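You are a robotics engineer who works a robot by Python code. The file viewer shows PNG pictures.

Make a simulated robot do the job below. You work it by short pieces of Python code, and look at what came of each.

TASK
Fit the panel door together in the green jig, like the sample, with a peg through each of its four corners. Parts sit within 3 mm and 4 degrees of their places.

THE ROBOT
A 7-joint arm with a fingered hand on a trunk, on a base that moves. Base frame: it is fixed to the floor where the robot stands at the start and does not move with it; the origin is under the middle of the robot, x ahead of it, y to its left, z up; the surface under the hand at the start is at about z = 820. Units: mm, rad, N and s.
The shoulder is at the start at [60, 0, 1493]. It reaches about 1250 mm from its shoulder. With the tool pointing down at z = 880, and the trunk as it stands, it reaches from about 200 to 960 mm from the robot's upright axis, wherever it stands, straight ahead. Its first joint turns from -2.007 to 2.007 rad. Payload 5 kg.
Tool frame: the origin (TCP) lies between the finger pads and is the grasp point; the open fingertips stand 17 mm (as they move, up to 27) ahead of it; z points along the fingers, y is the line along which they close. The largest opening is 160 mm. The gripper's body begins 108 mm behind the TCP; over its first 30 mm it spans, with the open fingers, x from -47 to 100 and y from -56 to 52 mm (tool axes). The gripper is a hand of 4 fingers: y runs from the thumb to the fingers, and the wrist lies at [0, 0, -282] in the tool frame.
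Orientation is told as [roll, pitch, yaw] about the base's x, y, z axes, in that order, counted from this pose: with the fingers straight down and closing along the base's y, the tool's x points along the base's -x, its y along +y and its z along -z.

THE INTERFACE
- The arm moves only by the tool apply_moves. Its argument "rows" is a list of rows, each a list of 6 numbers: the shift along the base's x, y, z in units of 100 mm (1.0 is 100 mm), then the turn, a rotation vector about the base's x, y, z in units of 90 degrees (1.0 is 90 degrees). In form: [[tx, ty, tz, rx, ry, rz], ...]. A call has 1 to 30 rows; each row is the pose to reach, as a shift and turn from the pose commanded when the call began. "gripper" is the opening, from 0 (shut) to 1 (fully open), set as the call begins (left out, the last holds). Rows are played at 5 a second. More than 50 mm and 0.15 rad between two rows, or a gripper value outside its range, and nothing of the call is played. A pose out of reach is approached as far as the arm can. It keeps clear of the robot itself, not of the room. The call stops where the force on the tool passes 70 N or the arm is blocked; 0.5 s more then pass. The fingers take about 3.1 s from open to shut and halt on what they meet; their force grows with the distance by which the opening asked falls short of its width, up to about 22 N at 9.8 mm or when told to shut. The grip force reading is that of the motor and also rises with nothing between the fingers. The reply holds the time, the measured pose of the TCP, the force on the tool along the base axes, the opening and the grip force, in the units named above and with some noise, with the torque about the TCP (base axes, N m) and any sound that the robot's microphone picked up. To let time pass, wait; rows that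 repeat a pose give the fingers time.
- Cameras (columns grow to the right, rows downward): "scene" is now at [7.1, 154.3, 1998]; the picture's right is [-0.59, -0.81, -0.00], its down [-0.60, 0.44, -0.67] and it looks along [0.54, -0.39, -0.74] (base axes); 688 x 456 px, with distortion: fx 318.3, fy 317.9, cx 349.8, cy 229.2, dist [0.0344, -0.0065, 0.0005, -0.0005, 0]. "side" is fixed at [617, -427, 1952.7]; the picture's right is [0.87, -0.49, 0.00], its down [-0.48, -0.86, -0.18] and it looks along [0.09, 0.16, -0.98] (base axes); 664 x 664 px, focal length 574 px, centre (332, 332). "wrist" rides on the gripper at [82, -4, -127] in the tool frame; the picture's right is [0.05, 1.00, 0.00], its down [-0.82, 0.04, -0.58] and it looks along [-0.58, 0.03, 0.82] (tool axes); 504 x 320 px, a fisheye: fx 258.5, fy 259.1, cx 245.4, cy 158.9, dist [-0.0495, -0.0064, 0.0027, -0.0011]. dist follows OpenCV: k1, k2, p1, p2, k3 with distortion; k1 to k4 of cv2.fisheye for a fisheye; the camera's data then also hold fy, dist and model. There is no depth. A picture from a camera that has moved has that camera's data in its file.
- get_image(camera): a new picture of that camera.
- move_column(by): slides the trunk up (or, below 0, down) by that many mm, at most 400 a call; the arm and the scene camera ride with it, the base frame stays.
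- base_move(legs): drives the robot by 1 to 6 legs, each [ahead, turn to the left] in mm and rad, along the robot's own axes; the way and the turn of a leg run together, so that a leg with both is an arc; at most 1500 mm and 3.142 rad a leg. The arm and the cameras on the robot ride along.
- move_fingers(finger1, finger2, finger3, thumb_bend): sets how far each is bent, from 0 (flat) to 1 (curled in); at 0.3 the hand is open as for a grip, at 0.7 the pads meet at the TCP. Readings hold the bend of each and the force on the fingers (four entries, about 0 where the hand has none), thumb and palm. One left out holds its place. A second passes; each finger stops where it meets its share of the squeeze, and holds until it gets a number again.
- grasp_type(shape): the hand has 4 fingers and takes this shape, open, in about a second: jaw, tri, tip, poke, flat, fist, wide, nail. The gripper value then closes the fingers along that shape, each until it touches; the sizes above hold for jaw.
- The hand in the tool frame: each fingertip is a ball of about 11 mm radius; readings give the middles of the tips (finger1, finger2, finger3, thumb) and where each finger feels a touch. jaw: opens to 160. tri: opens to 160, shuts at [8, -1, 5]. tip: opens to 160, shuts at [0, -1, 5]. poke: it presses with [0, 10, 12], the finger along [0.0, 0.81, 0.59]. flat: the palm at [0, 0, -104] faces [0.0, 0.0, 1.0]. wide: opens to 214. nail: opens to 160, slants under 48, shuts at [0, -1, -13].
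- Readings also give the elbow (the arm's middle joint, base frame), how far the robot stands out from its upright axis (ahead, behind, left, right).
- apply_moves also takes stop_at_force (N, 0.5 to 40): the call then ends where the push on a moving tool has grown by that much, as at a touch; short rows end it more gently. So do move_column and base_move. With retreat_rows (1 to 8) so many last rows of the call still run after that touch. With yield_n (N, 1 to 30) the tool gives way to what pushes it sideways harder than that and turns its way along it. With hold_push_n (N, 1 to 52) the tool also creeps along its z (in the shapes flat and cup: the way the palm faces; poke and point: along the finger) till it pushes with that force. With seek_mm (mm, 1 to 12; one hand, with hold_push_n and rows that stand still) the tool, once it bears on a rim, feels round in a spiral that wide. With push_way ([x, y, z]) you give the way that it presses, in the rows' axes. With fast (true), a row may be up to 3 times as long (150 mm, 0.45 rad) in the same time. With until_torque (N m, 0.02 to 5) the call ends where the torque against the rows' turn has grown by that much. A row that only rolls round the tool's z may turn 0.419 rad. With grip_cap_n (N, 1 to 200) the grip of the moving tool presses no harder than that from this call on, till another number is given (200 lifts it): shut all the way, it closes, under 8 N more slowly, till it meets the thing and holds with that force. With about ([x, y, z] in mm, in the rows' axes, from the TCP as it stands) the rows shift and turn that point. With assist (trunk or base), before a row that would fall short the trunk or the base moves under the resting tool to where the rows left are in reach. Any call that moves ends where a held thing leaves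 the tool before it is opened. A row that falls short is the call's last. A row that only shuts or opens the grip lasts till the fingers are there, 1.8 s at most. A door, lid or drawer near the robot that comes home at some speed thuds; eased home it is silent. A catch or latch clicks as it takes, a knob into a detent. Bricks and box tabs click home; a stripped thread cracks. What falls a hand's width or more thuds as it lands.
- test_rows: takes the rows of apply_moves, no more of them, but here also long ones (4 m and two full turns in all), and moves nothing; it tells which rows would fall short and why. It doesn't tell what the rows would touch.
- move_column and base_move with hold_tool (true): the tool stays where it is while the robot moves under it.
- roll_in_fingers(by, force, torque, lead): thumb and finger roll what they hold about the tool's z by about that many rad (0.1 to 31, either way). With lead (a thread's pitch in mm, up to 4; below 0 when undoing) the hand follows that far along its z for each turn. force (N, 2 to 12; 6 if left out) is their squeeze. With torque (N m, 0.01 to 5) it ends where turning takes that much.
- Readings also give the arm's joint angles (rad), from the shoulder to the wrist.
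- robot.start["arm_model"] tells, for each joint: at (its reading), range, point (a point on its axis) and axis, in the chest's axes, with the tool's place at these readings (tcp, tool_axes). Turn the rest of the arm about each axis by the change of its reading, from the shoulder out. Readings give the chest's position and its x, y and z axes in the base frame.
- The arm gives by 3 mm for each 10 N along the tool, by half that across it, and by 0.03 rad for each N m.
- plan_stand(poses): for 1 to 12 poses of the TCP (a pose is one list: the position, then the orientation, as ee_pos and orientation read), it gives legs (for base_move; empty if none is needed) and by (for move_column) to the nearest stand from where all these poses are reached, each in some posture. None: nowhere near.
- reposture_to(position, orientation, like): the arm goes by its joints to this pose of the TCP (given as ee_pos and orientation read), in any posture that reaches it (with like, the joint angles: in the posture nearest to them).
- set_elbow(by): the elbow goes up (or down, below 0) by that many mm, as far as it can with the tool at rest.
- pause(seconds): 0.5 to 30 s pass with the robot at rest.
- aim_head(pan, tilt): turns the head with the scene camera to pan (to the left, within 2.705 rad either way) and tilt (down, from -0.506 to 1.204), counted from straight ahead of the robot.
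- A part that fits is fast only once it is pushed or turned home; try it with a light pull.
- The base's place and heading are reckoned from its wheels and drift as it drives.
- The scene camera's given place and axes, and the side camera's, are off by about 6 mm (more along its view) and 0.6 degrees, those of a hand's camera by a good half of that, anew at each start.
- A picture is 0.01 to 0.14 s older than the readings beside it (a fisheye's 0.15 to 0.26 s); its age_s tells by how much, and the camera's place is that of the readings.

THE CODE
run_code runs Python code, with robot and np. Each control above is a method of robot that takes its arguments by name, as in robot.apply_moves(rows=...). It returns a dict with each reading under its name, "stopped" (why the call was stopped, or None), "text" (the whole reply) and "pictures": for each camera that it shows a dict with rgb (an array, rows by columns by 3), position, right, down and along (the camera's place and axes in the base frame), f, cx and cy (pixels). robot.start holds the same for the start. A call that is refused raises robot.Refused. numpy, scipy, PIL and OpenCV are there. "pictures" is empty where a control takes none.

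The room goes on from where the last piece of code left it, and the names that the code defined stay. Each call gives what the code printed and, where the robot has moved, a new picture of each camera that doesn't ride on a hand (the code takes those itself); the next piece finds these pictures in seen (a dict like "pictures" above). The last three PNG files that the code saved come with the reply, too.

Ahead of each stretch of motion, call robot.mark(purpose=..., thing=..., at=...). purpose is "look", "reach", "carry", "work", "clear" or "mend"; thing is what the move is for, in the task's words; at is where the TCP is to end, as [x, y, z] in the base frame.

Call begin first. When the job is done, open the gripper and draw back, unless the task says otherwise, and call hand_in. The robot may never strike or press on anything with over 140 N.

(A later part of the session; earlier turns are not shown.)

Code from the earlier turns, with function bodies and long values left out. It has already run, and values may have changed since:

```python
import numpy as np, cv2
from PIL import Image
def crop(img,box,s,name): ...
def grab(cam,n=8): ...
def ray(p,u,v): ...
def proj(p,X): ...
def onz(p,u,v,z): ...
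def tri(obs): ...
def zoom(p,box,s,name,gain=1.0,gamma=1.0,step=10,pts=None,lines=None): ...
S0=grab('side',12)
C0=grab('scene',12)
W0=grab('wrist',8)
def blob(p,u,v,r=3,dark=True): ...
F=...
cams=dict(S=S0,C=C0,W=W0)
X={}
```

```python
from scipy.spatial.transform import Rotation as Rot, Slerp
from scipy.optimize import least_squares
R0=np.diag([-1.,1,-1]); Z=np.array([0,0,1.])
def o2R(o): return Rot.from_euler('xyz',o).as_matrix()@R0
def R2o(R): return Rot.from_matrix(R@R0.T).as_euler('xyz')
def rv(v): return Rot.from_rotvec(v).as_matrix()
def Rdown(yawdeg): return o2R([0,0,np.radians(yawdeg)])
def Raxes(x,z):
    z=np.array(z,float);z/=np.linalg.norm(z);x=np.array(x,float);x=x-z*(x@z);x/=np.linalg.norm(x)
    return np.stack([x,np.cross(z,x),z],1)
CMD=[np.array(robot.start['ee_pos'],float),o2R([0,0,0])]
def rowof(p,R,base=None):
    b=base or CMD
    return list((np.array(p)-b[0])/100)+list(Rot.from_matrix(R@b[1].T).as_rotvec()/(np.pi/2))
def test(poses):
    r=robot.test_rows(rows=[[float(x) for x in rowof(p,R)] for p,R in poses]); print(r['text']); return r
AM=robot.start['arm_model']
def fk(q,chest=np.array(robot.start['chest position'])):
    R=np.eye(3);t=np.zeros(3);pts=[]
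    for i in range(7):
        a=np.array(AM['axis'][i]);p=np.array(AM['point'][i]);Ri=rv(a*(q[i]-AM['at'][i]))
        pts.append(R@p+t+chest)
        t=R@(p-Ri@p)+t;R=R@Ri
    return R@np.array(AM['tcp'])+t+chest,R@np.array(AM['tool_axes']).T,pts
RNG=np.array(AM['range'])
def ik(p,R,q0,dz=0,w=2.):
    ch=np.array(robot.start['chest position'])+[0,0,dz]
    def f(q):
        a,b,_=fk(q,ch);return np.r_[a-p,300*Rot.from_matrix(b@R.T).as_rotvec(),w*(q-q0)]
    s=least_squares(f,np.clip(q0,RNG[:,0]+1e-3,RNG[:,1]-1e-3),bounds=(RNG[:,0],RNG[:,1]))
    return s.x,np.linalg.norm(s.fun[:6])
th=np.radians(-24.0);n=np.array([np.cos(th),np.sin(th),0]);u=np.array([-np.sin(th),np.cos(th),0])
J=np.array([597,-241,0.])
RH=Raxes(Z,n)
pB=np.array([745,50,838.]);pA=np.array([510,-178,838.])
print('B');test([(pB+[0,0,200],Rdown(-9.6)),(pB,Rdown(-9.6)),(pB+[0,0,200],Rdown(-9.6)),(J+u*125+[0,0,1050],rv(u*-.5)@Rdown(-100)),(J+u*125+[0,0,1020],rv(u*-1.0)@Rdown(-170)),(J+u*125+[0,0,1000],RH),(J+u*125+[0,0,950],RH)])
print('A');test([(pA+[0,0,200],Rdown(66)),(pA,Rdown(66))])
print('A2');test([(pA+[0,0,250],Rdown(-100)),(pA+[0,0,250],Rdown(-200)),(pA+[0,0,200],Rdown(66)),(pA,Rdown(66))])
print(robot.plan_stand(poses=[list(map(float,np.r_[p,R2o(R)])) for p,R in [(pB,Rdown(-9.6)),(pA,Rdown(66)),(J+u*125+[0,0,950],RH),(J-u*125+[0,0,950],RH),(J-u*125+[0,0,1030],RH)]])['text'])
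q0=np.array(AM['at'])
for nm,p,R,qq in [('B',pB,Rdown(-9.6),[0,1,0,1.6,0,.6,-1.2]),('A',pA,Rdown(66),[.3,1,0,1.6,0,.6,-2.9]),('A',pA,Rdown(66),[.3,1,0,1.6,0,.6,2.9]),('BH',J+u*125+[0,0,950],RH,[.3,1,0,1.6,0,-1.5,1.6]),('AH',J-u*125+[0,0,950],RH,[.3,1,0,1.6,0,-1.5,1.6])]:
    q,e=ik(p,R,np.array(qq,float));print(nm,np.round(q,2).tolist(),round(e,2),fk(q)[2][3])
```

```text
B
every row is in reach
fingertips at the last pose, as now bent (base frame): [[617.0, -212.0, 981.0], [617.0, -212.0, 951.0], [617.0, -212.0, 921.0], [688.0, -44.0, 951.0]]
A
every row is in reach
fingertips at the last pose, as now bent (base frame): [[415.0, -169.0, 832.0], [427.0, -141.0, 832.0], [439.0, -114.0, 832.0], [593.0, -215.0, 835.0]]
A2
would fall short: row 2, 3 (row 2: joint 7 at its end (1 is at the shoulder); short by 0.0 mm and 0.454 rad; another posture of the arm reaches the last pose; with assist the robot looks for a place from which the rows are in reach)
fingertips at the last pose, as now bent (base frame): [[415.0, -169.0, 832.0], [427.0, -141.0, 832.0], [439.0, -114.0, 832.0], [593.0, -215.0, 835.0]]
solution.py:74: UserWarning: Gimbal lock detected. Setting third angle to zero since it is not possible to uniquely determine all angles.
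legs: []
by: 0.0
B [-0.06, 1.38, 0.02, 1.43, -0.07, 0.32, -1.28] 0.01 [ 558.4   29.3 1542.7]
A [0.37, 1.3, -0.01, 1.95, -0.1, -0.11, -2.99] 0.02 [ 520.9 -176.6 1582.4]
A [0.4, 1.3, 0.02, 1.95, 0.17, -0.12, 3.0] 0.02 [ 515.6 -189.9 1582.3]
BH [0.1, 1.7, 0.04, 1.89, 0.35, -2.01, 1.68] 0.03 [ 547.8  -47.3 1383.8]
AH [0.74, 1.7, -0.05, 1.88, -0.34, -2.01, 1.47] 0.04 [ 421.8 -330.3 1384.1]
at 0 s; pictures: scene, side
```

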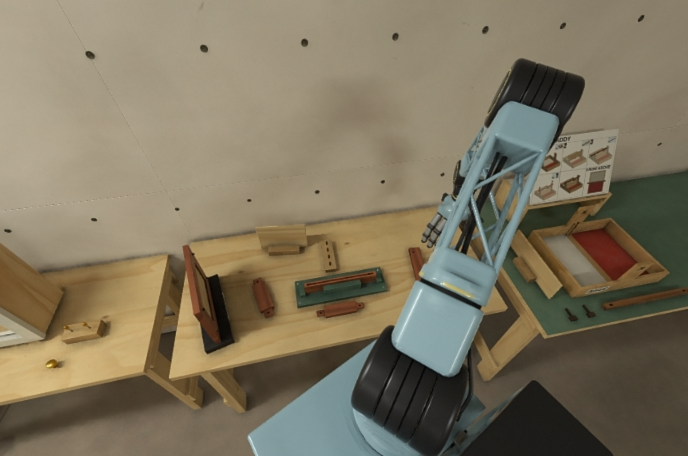

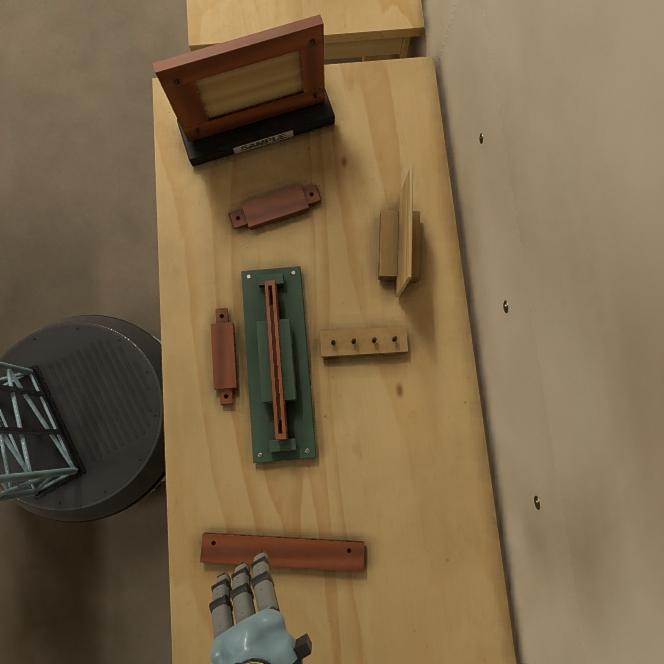

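```python
import warnings; warnings.filterwarnings('ignore')
def rowsof(poses,base=None):
    rows=[];prev=np.zeros(3)
    for p,R in poses:
        r=np.array(rowof(p,R,base));v=r[3:]*np.pi/2;a=np.linalg.norm(v)
        if a>1e-6:
            c=[v/a*(a+2*np.pi*k) for k in (-1,0,1)]
            v=min(c,key=lambda w:np.linalg.norm(w-prev))
        prev=v;rows.append([float(x) for x in np.r_[r[:3],v/(np.pi/2)]])
    return rows
def test(poses):
    r=robot.test_rows(rows=rowsof(poses)); print(r['text'].split('\nfingertips')[0]); return r
test([(pA+[0,0,250],Rdown(-100)),(pA+[0,0,250],Rdown(-200)),(pA+[0,0,200],Rdown(-270)),(pA+[0,0,200],Rdown(66)),(pA,Rdown(66))])
for dz in [0,-150,-300,-400]:
    print(dz)
    for nm,p,R,qq in [('B',pB,Rdown(-9.6),[0,1,0,1.6,0,.6,-1.2]),('A',pA,Rdown(66),[.3,1,0,1.6,0,.6,2.9]),('BH',J+u*125+[0,0,950],RH,[.3,1,0,1.6,0,-1.5,1.6]),('AH',J-u*125+[0,0,950],RH,[.3,1,0,1.6,0,-1.5,1.6]),('AH+',J-u*125+[0,0,1030],RH,[.3,1,0,1.6,0,-1.5,1.6]),('panel',np.array([930,-130,950.]),Rdown(60),[0,1,0,1.6,0,.6,-2.5])]:
        q,e=ik(p,R,np.array(qq,float),dz);print('  ',nm,np.round(q,2).tolist(),round(e,2))
for nm,uv in dict(edge1=(153,79),edge2=(172,660),wall1=(434,57),wall2=(516,660)).items():
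    x=onz(S0,*uv,820);print(nm,x,(x-J)@n,(x-J)@u)
for a,b in [((411,165),(255.3,226.8)),((409.5,276.8),(304.5,223.8)),((397.3,296.3),(307,245.8))]:
    print(tri([(S0,*a),(C0,*b)]))
```

```text
every row is in reach
0
   B [-0.06, 1.38, 0.02, 1.43, -0.07, 0.32, -1.28] 0.01
   A [0.4, 1.3, 0.02, 1.95, 0.17, -0.12, 3.0] 0.02
   BH [0.1, 1.7, 0.04, 1.89, 0.35, -2.01, 1.68] 0.03
   AH [0.74, 1.7, -0.05, 1.88, -0.34, -2.01, 1.47] 0.04
   AH+ [0.79, 1.55, -0.01, 2.06, -0.42, -2.01, 1.4] 0.04
   panel [0.16, 1.47, 0.03, 0.81, -0.03, 0.86, -2.75] 0.04
-150
   B [-0.05, 1.11, 0.03, 1.63, -0.07, 0.4, -1.28] 0.0
   A [0.38, 0.99, 0.0, 2.15, 0.18, -0.0, 3.0] 0.02
   BH [0.05, 1.41, 0.01, 2.2, 0.41, -2.01, 1.75] 0.03
   AH [0.79, 1.41, -0.02, 2.2, -0.42, -2.01, 1.4] 0.05
   AH+ [0.71, 1.24, -0.08, 2.34, -0.35, -2.01, 1.5] 0.04
   panel [0.16, 1.22, 0.03, 0.99, -0.03, 0.93, -2.75] 0.03
-300
   B [-0.04, 0.85, 0.04, 1.73, -0.06, 0.56, -1.28] 0.0
   A [0.32, 0.66, -0.07, 2.26, 0.19, 0.22, 3.0] 0.02
   BH [0.19, 1.08, 0.14, 2.45, 0.31, -1.97, 1.57] 0.01
   AH [0.55, 1.09, -0.23, 2.45, -0.26, -1.99, 1.68] 0.01
   AH+ [0.55, 0.88, -0.25, 2.54, -0.31, -1.88, 1.68] 0.01
   panel [0.16, 1.04, 0.02, 1.02, -0.02, 1.08, -2.75] 0.03
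-400
   B [-0.04, 0.7, 0.05, 1.74, -0.05, 0.7, -1.29] 0.0
   A [0.22, 0.46, -0.18, 2.27, 0.19, 0.43, 3.0] 0.02
   BH [0.18, 0.81, 0.14, 2.56, 0.35, -1.81, 1.55] 0.01
   AH [0.55, 0.82, -0.26, 2.56, -0.32, -1.84, 1.68] 0.01
   AH+ [0.56, 0.61, -0.29, 2.57, -0.4, -1.65, 1.72] 18.67
   panel [0.16, 0.95, 0.02, 0.97, -0.02, 1.22, -2.76] 0.03
edge1 [654. 441. 820.] -225.28501130336366 646.2451010731678
edge2 [ 172.6 -627.7  820. ] -230.4017953489419 -525.849605941241
wall1 [1218.1  187.1  820. ] 393.32281729150395 643.7068744838347
wall2 [ 716.6 -932.   820. ] 390.29660871784057 -582.5913384968636
(array([987.4, -63.1, 983.9]), [7.5, 7.5])
(array([ 877.4, -242.9,  986.2]), [8.3, 8.3])
(array([ 874.5, -238.2,  841.1]), [9.4, 9.4])
at 0 s; pictures: scene, side
```

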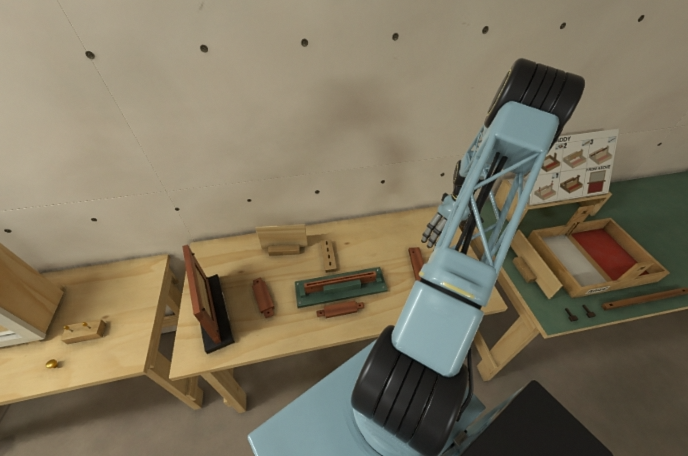

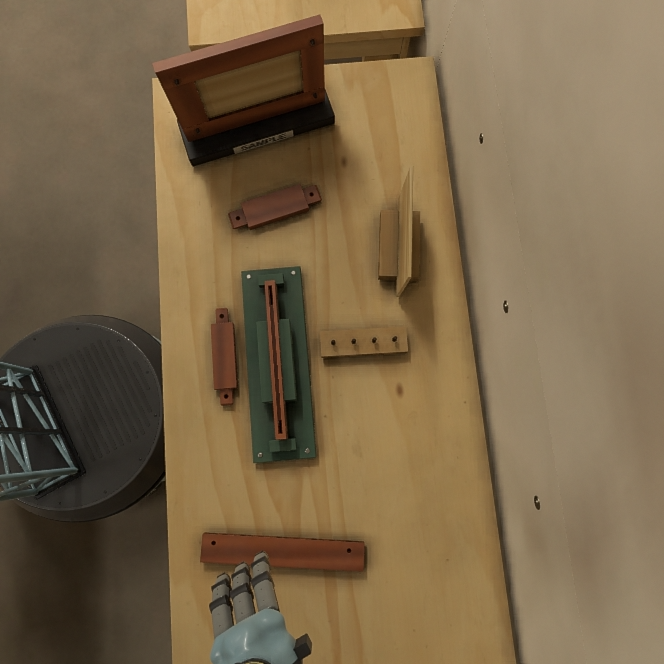

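```python
LAST=[robot.start]
def show(r):
    print('t',r['time'],'stop',r['stopped'],'pos',r['ee_pos'],'ori',r['orientation'],'F',r['ft_force'],'T',r['torque'],'w',r['width'],'gf',r['grasp_force'])
    print('  q',r['joint angles'],'ff',r['finger forces'],'chest',r['chest position'])
    ex=[l for l in r['text'].split('\n') if l.split(':')[0] not in ('time','ee_pos','orientation','ft_force','torque','width','grasp_force','shape','bend','finger forces','fingertips','joint angles','elbow','trunk travel left (down, up)','robot x, y, heading','stands out','chest position','chest axes','head pan, tilt')]
    if ex: print('  ',ex)
def path(wps,v=40.,w=0.13,ease=True,smooth=True):
    P=[CMD[0]]+[np.array(p,float) for p,R in wps];Rs=[CMD[1]]+[R for p,R in wps]
    d=[max(np.linalg.norm(P[i+1]-P[i])/v,Rot.from_matrix(Rs[i+1]@Rs[i].T).magnitude()/w,1e-3) for i in range(len(P)-1)]
    s=np.r_[0,np.cumsum(d)];L=s[-1]
    sl=Slerp(s,Rot.from_matrix(np.array(Rs)))
    N=int(np.ceil(L-1e-6))
    if ease and N>=3:
        N+=1; wts=np.ones(N);wts[0]=wts[-1]=.5
    else: N=max(N,1);wts=np.ones(N)
    t=np.cumsum(wts)/wts.sum()*L;t[-1]=L
    Pp=np.array([[np.interp(x,s,[p[k] for p in P]) for k in range(3)] for x in t])
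    if smooth and len(wps)>1 and N>4:
        Q=np.vstack([P[0],Pp]);Q2=Q.copy();Q2[2:-2]=(Q[1:-3]+2*Q[2:-2]+Q[3:-1])/4;Pp=Q2[1:]
    return [(Pp[i],sl(min(t[i],L)).as_matrix()) for i in range(N)]
def play(poses,verbose=True,**kw):
    r=None
    while poses:
        k=len(poses) if len(poses)<=30 else (len(poses)+1)//2 if len(poses)<=60 else 30
        ch,poses=poses[:k],poses[k:]
        r=robot.apply_moves(rows=rowsof(ch),**kw);LAST[0]=r
        if r['stopped']:
            CMD[0]=np.array(r['ee_pos'],float);CMD[1]=o2R(r['orientation']);break
        CMD[0],CMD[1]=np.array(ch[-1][0],float),ch[-1][1]
    if verbose: show(r)
    return r
def go(wps,v=40.,w=0.13,hold=0,ease=True,**kw):
    ps=path(wps,v,w,ease); ps+= [ps[-1]]*hold
    return play(ps,**kw)
def mark(purpose,thing,at): robot.mark(purpose=purpose,thing=thing,at=[float(round(x,1)) for x in at])
def meas(): return np.array(LAST[0]['ee_pos'],float),o2R(LAST[0]['orientation'])
VIEWS={'S0':S0,'C0':C0,'W0':W0}
def wgrab(name,n_=6,cam='wrist'):
    robot.get_image(camera=cam)
    ps=[robot.get_image(camera=cam)['pictures'][cam] for i in range(n_)]
    p=dict(ps[-1]);p['f32']=np.mean([q['rgb'].astype(np.float32) for q in ps],0);p['rgb']=np.clip(p['f32']+.5,0,255).astype(np.uint8)
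    for k in ('position','right','down','along'): p[k]=np.mean([q[k] for q in ps],0)
    p['tool']=meas();p['tips']=LAST[0]['fingertips'];p['cam']=cam
    VIEWS[name]=p;return p
W0['tool']=(np.array(robot.start['ee_pos']),o2R(robot.start['orientation']));W0['cam']='wrist';W0['tips']=robot.start['fingertips']
mark('reach','wide rail',pB)
go([((490,-330,1030),Rdown(-6))])
W1=wgrab('W1');zoom(W1,(0,0,504,320),3,'a.png',step=20)
go([((590,-120,1000),Rdown(-9.6))])
W2=wgrab('W2');zoom(W2,(0,0,504,320),3,'b.png',step=20)
```

```text
t 2.4 stop None pos [489.3, -332.1, 1031.7] ori [-0.001, -0.003, -0.11] F [0.8, -0.6, 0.3] T [-0.02, 0.0, 0.02] w 160.1 gf 0.0
  q [0.696, 0.92, 0.042, 2.058, -0.201, 0.162, -1.934] ff [0.0, 0.1, 0.0, 0.0, 0.0, 0.0] chest [0.7, -0.3, 1491.8]
   ["joints allow a turn about the tool's z of: [6.283, -1.92]"]
t 4.3 stop None pos [587.9, -121.3, 1002.3] ori [0.0, -0.006, -0.172] F [-0.2, 1.1, 0.1] T [-0.01, 0.0, 0.03] w 160.1 gf 0.0
  q [0.22, 0.976, -0.005, 2.035, 0.03, 0.127, -1.653] ff [0.0, 0.0, 0.0, 0.0, 0.0, 0.0] chest [0.8, -0.5, 1491.4]
   ["joints allow a turn about the tool's z of: [5.76, -2.443]"]
at 4 s; pictures: scene, side, a.png, b.png
```

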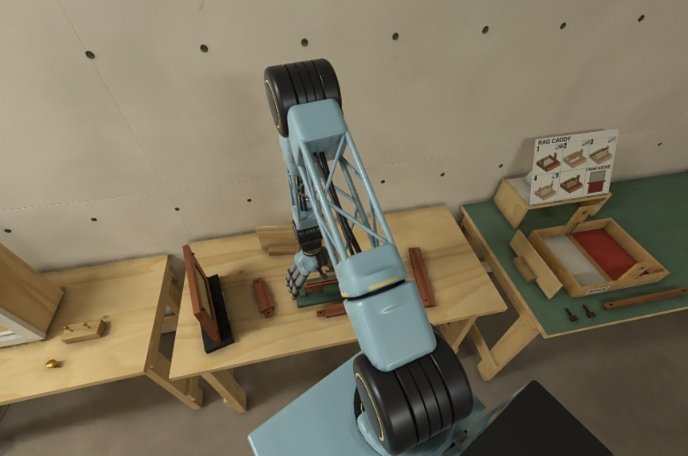

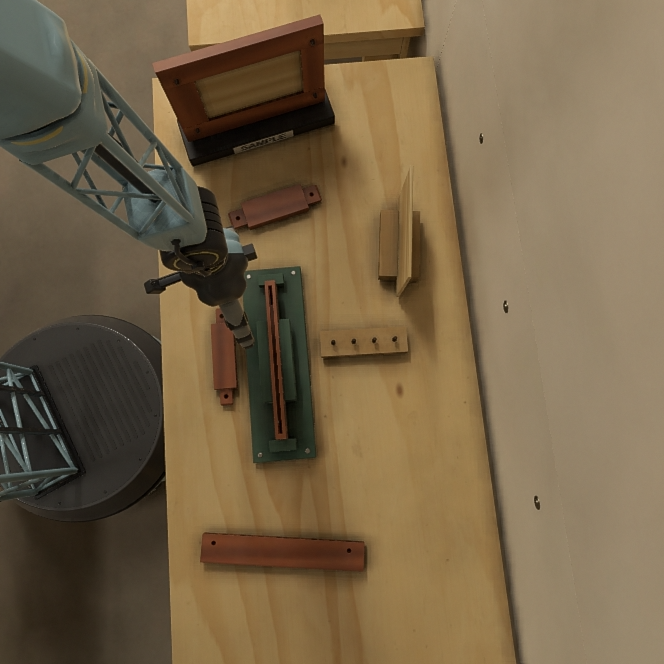

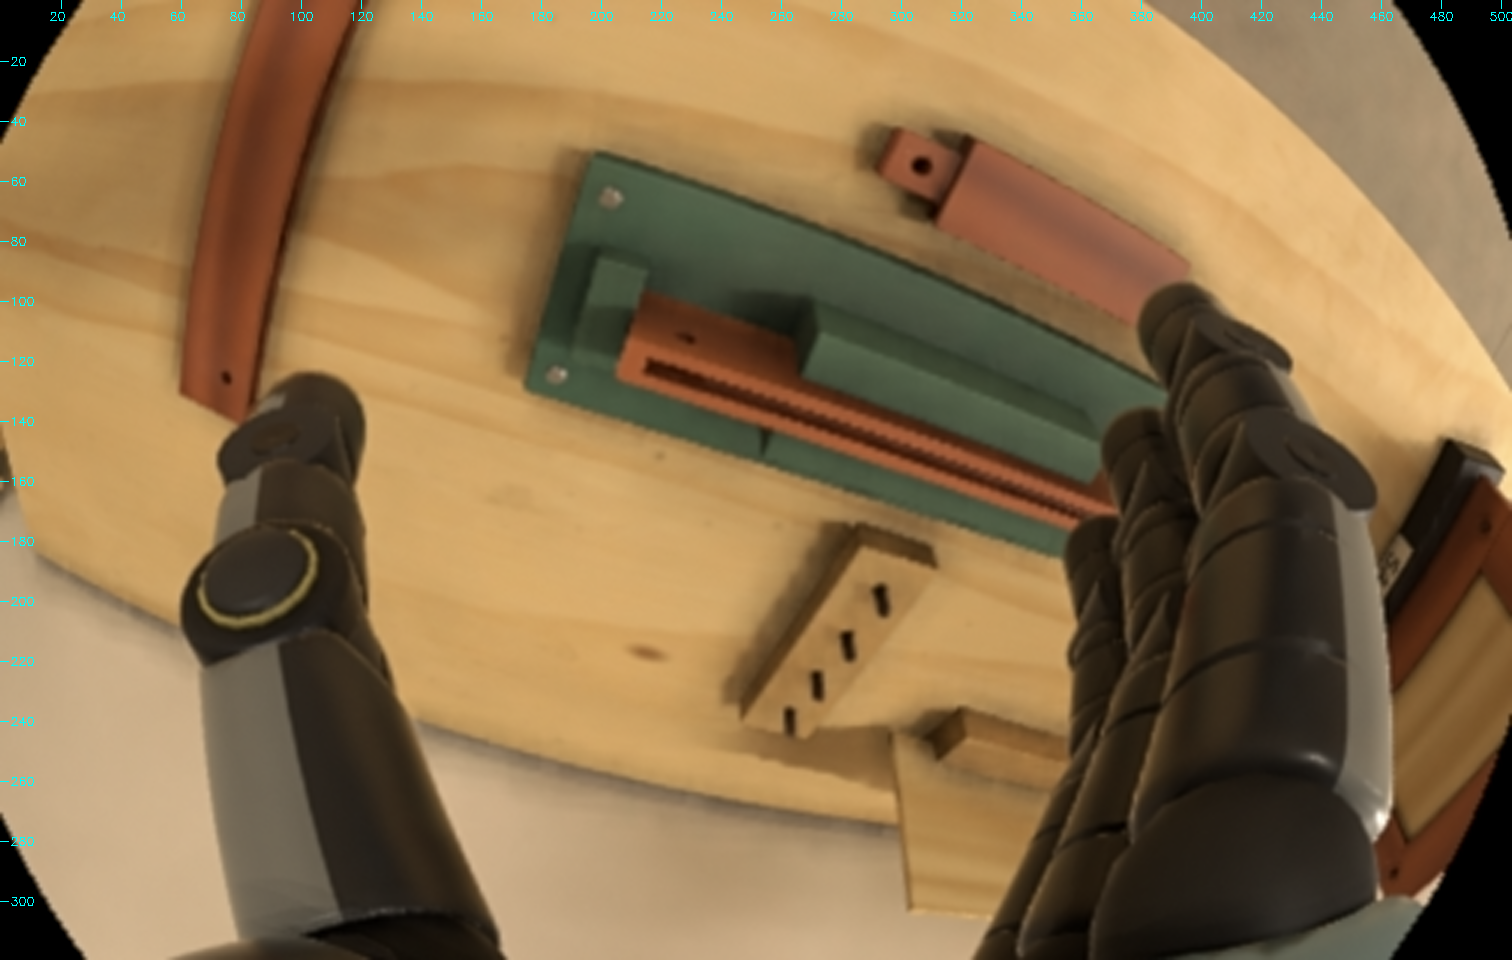

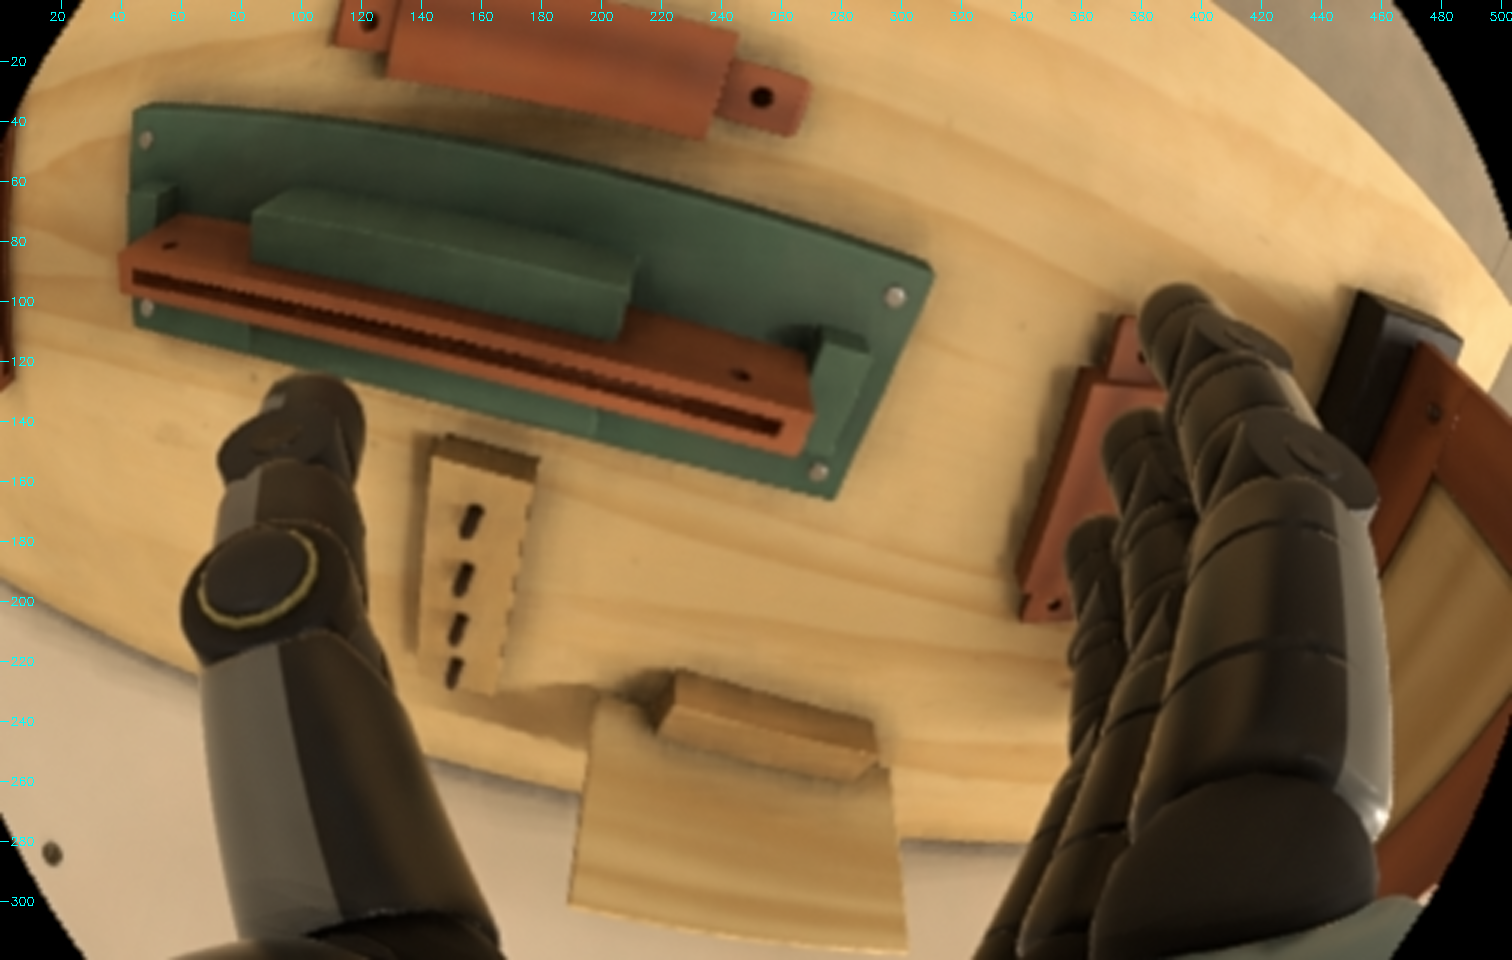

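```python
go([((690,10,965),Rdown(-9.6)),((738,46,925),Rdown(-9.6))],gripper=0.6)
W3=wgrab('W3');zoom(W3,(0,0,504,320),3,'a.png',step=20)
p0,Rt0=W0['tool']
Rc0=np.stack([W0['right'],W0['down'],W0['along']],1)
print(Rt0.T@(W0['position']-p0)); print(np.round(Rt0.T@Rc0,4).tolist())
for k in ['W1','W2','W3']:
    p=VIEWS[k];pt,Rt=p['tool'];print(k,Rt.T@(p['position']-pt),np.round(Rot.from_matrix((Rt.T@np.stack([p['right'],p['down'],p['along']],1))@(Rt0.T@Rc0).T).as_rotvec()*1000,1))
print(LAST[0]['fingertips'])
```

```text
t 6.3 stop None pos [738.4, 46.7, 925.6] ori [-0.001, 0.0, -0.171] F [0.5, 0.2, -0.1] T [-0.03, 0.03, 0.0] w 96.3 gf 0.0
  q [-0.11, 1.215, -0.056, 1.581, 0.15, 0.349, -1.452] ff [0.1, 0.0, 0.1, 0.0, 0.1, 0.1] chest [-0.4, -0.4, 1492.6]
   ["joints allow a turn about the tool's z of: [5.236, -2.443]"]
[  82.6   -4.3 -127.7]
[[0.0506, -0.8154, -0.5765], [0.9988, 0.0419, 0.0285], [0.0009, -0.5773, 0.8165]]
W1 [  82.7   -3.8 -126.7] [-2.2 -1.4 -1.3]
W2 [  82.2   -3.2 -126.6] [-0.5  5.3 -1.4]
W3 [  82.2   -3.4 -127. ] [-1.2 -0.7 -3.2]
[[30.2, 58.3, 6.7], [-0.4, 58.4, 5.9], [-30.1, 57.9, 7.0], [0.1, -62.4, 4.0]]
at 6 s; pictures: scene, side, a.png
```

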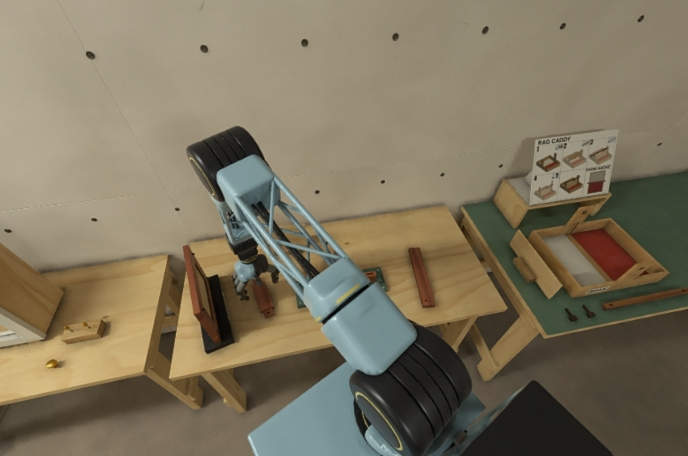

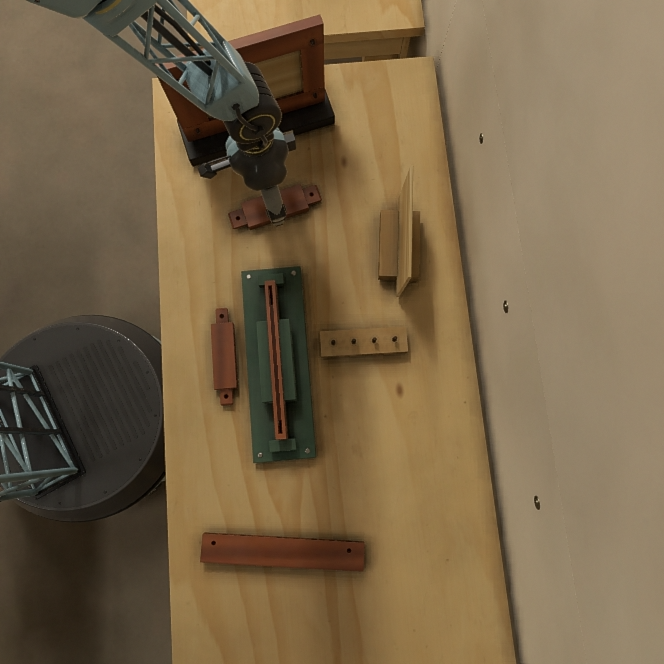

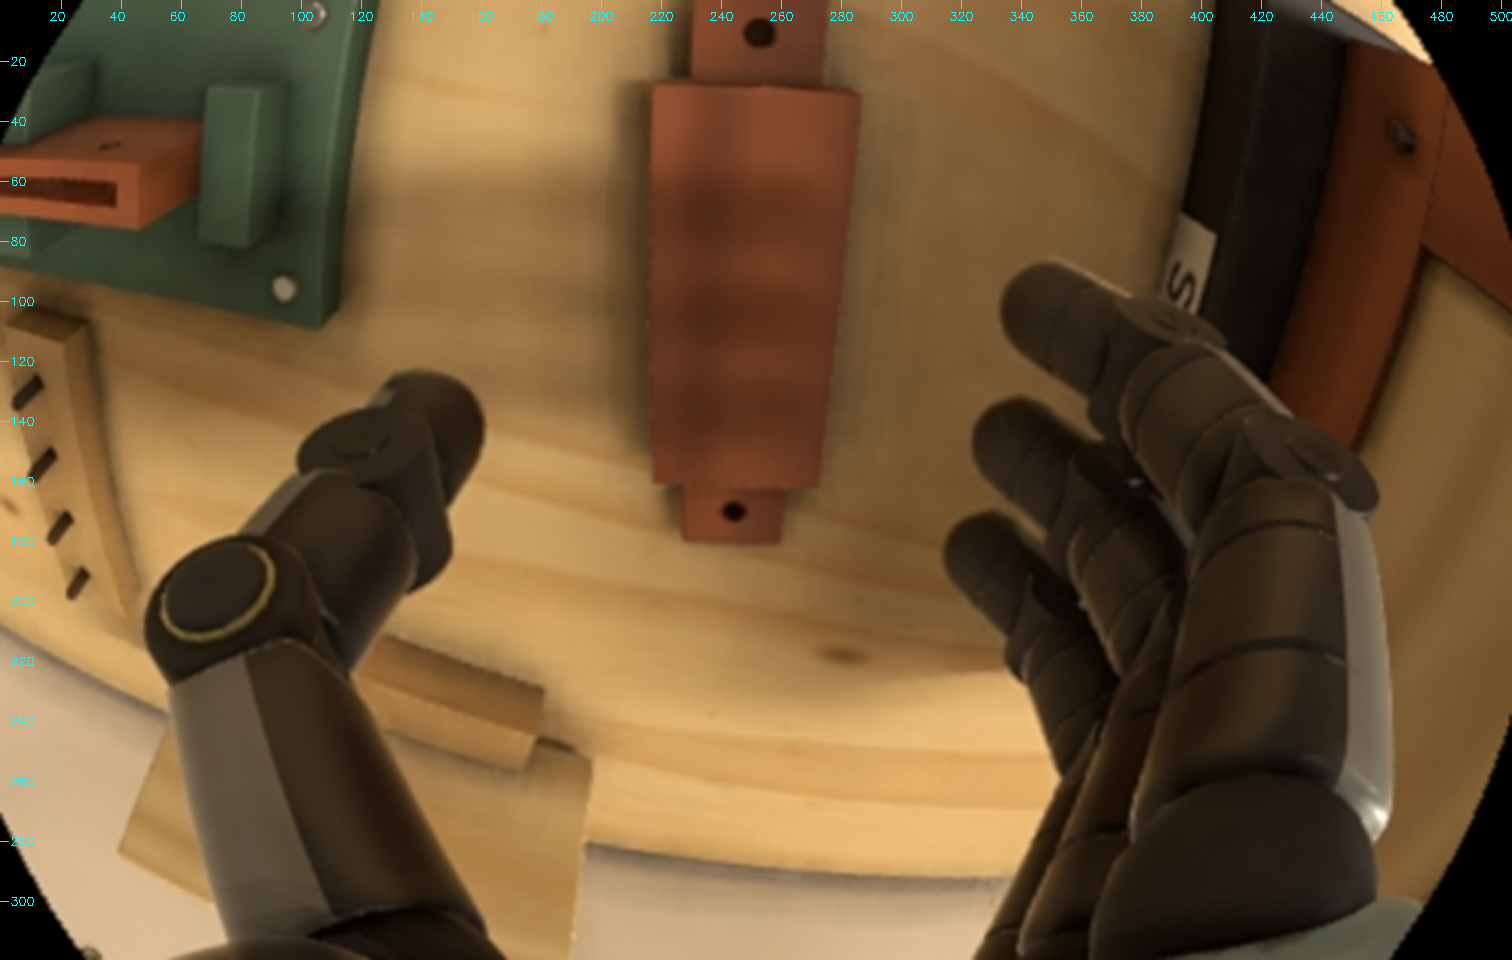

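```python
zoom(W2,(30,0,190,130),9,'a.png',gain=1.5,gamma=.8)
zoom(W2,(180,0,320,180),8,'b.png',gain=1.5,gamma=.8)
zoom(W1,(165,30,335,145),9,'c.png',gain=1.4,gamma=.8)
```

```text
at 6 s; pictures: a.png, b.png, c.png
```

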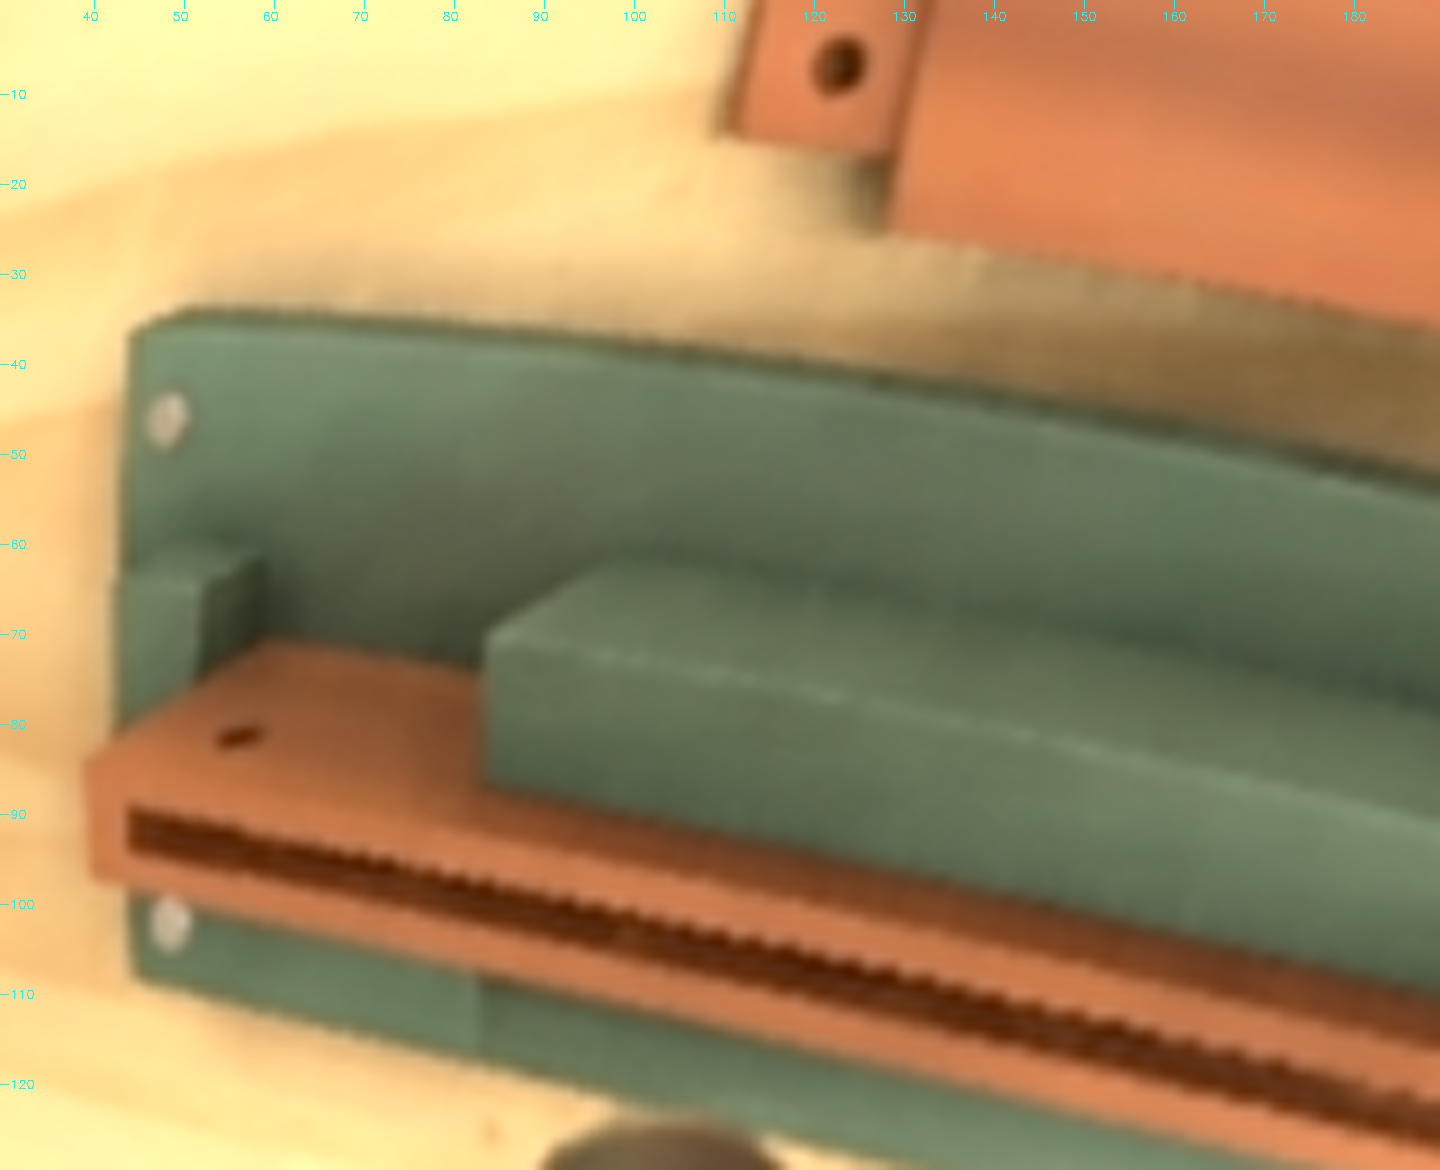

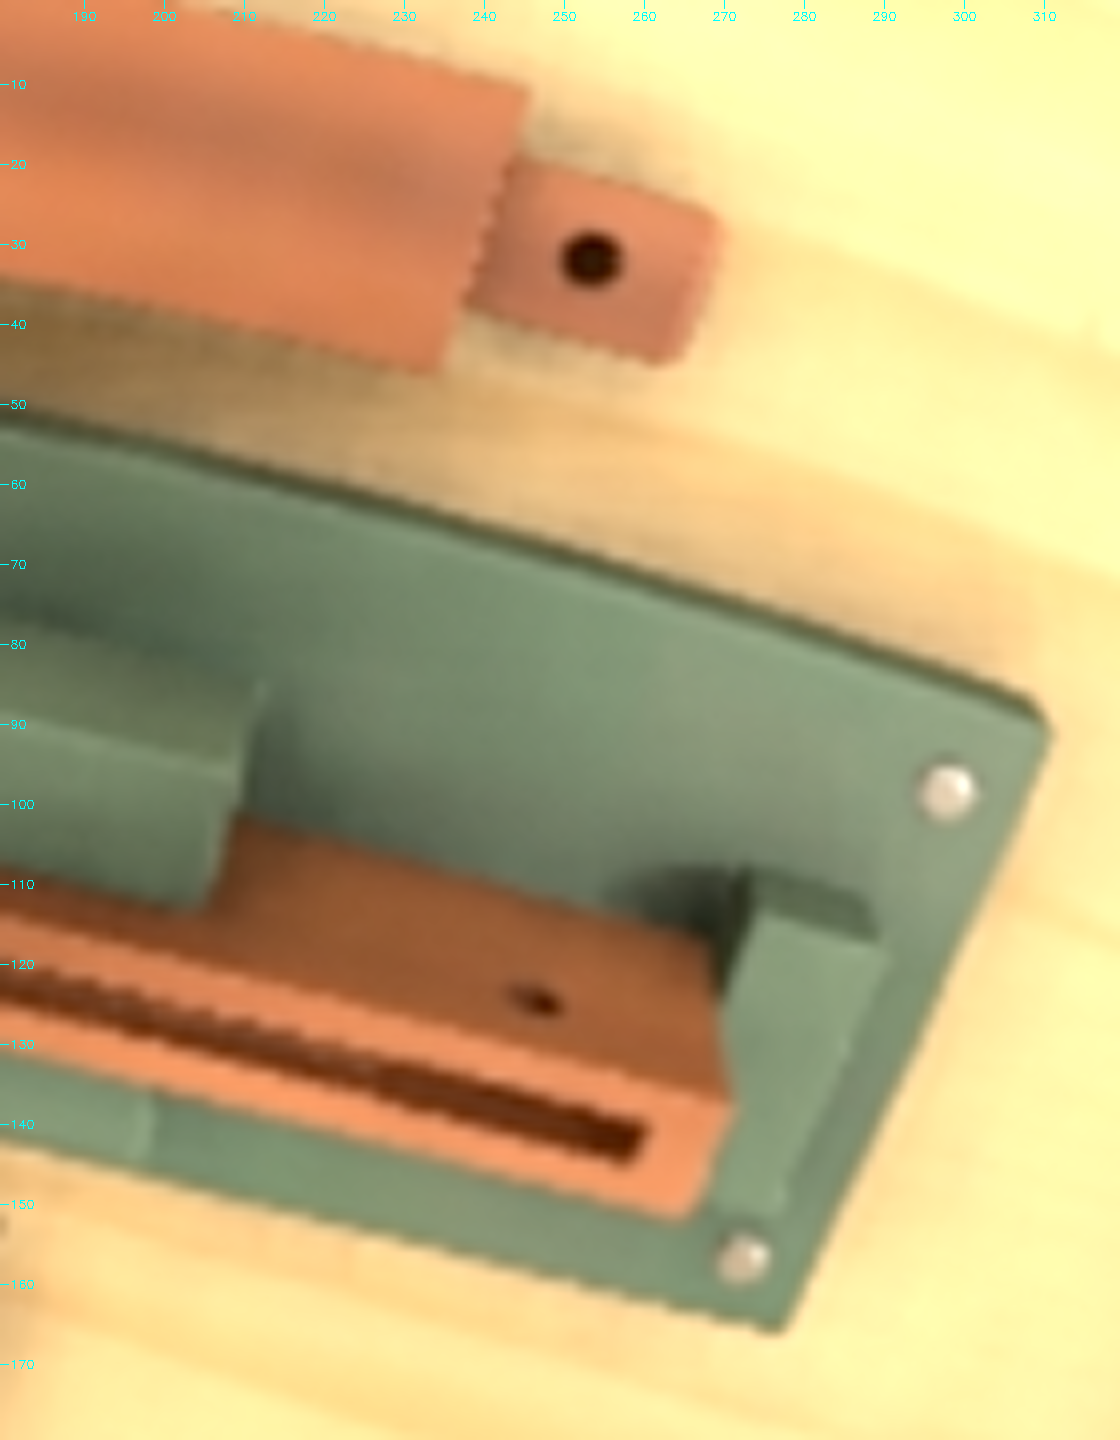

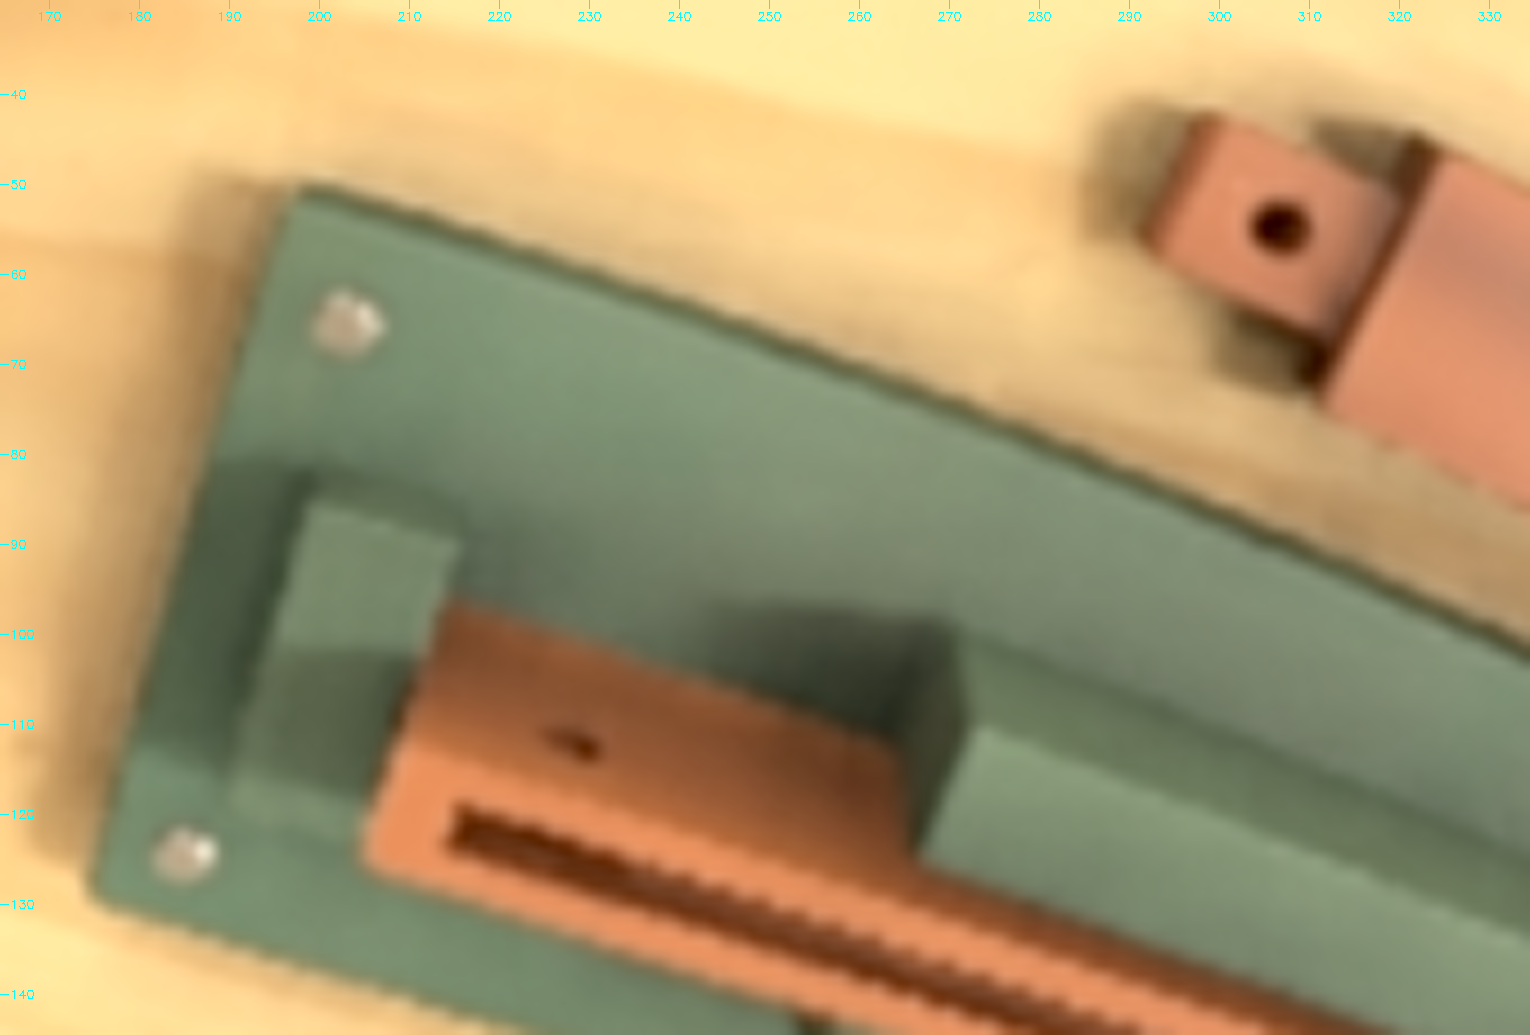

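```python
zoom(W3,(0,0,130,215),6,'a.png',gain=1.5,gamma=.8)
zoom(W3,(195,0,305,195),7,'b.png',gain=1.6,gamma=.8)
zoom(W3,(430,0,504,110),10,'c.png',gain=2.5,gamma=.8)
```

```text
at 6 s; pictures: a.png, b.png, c.png
```

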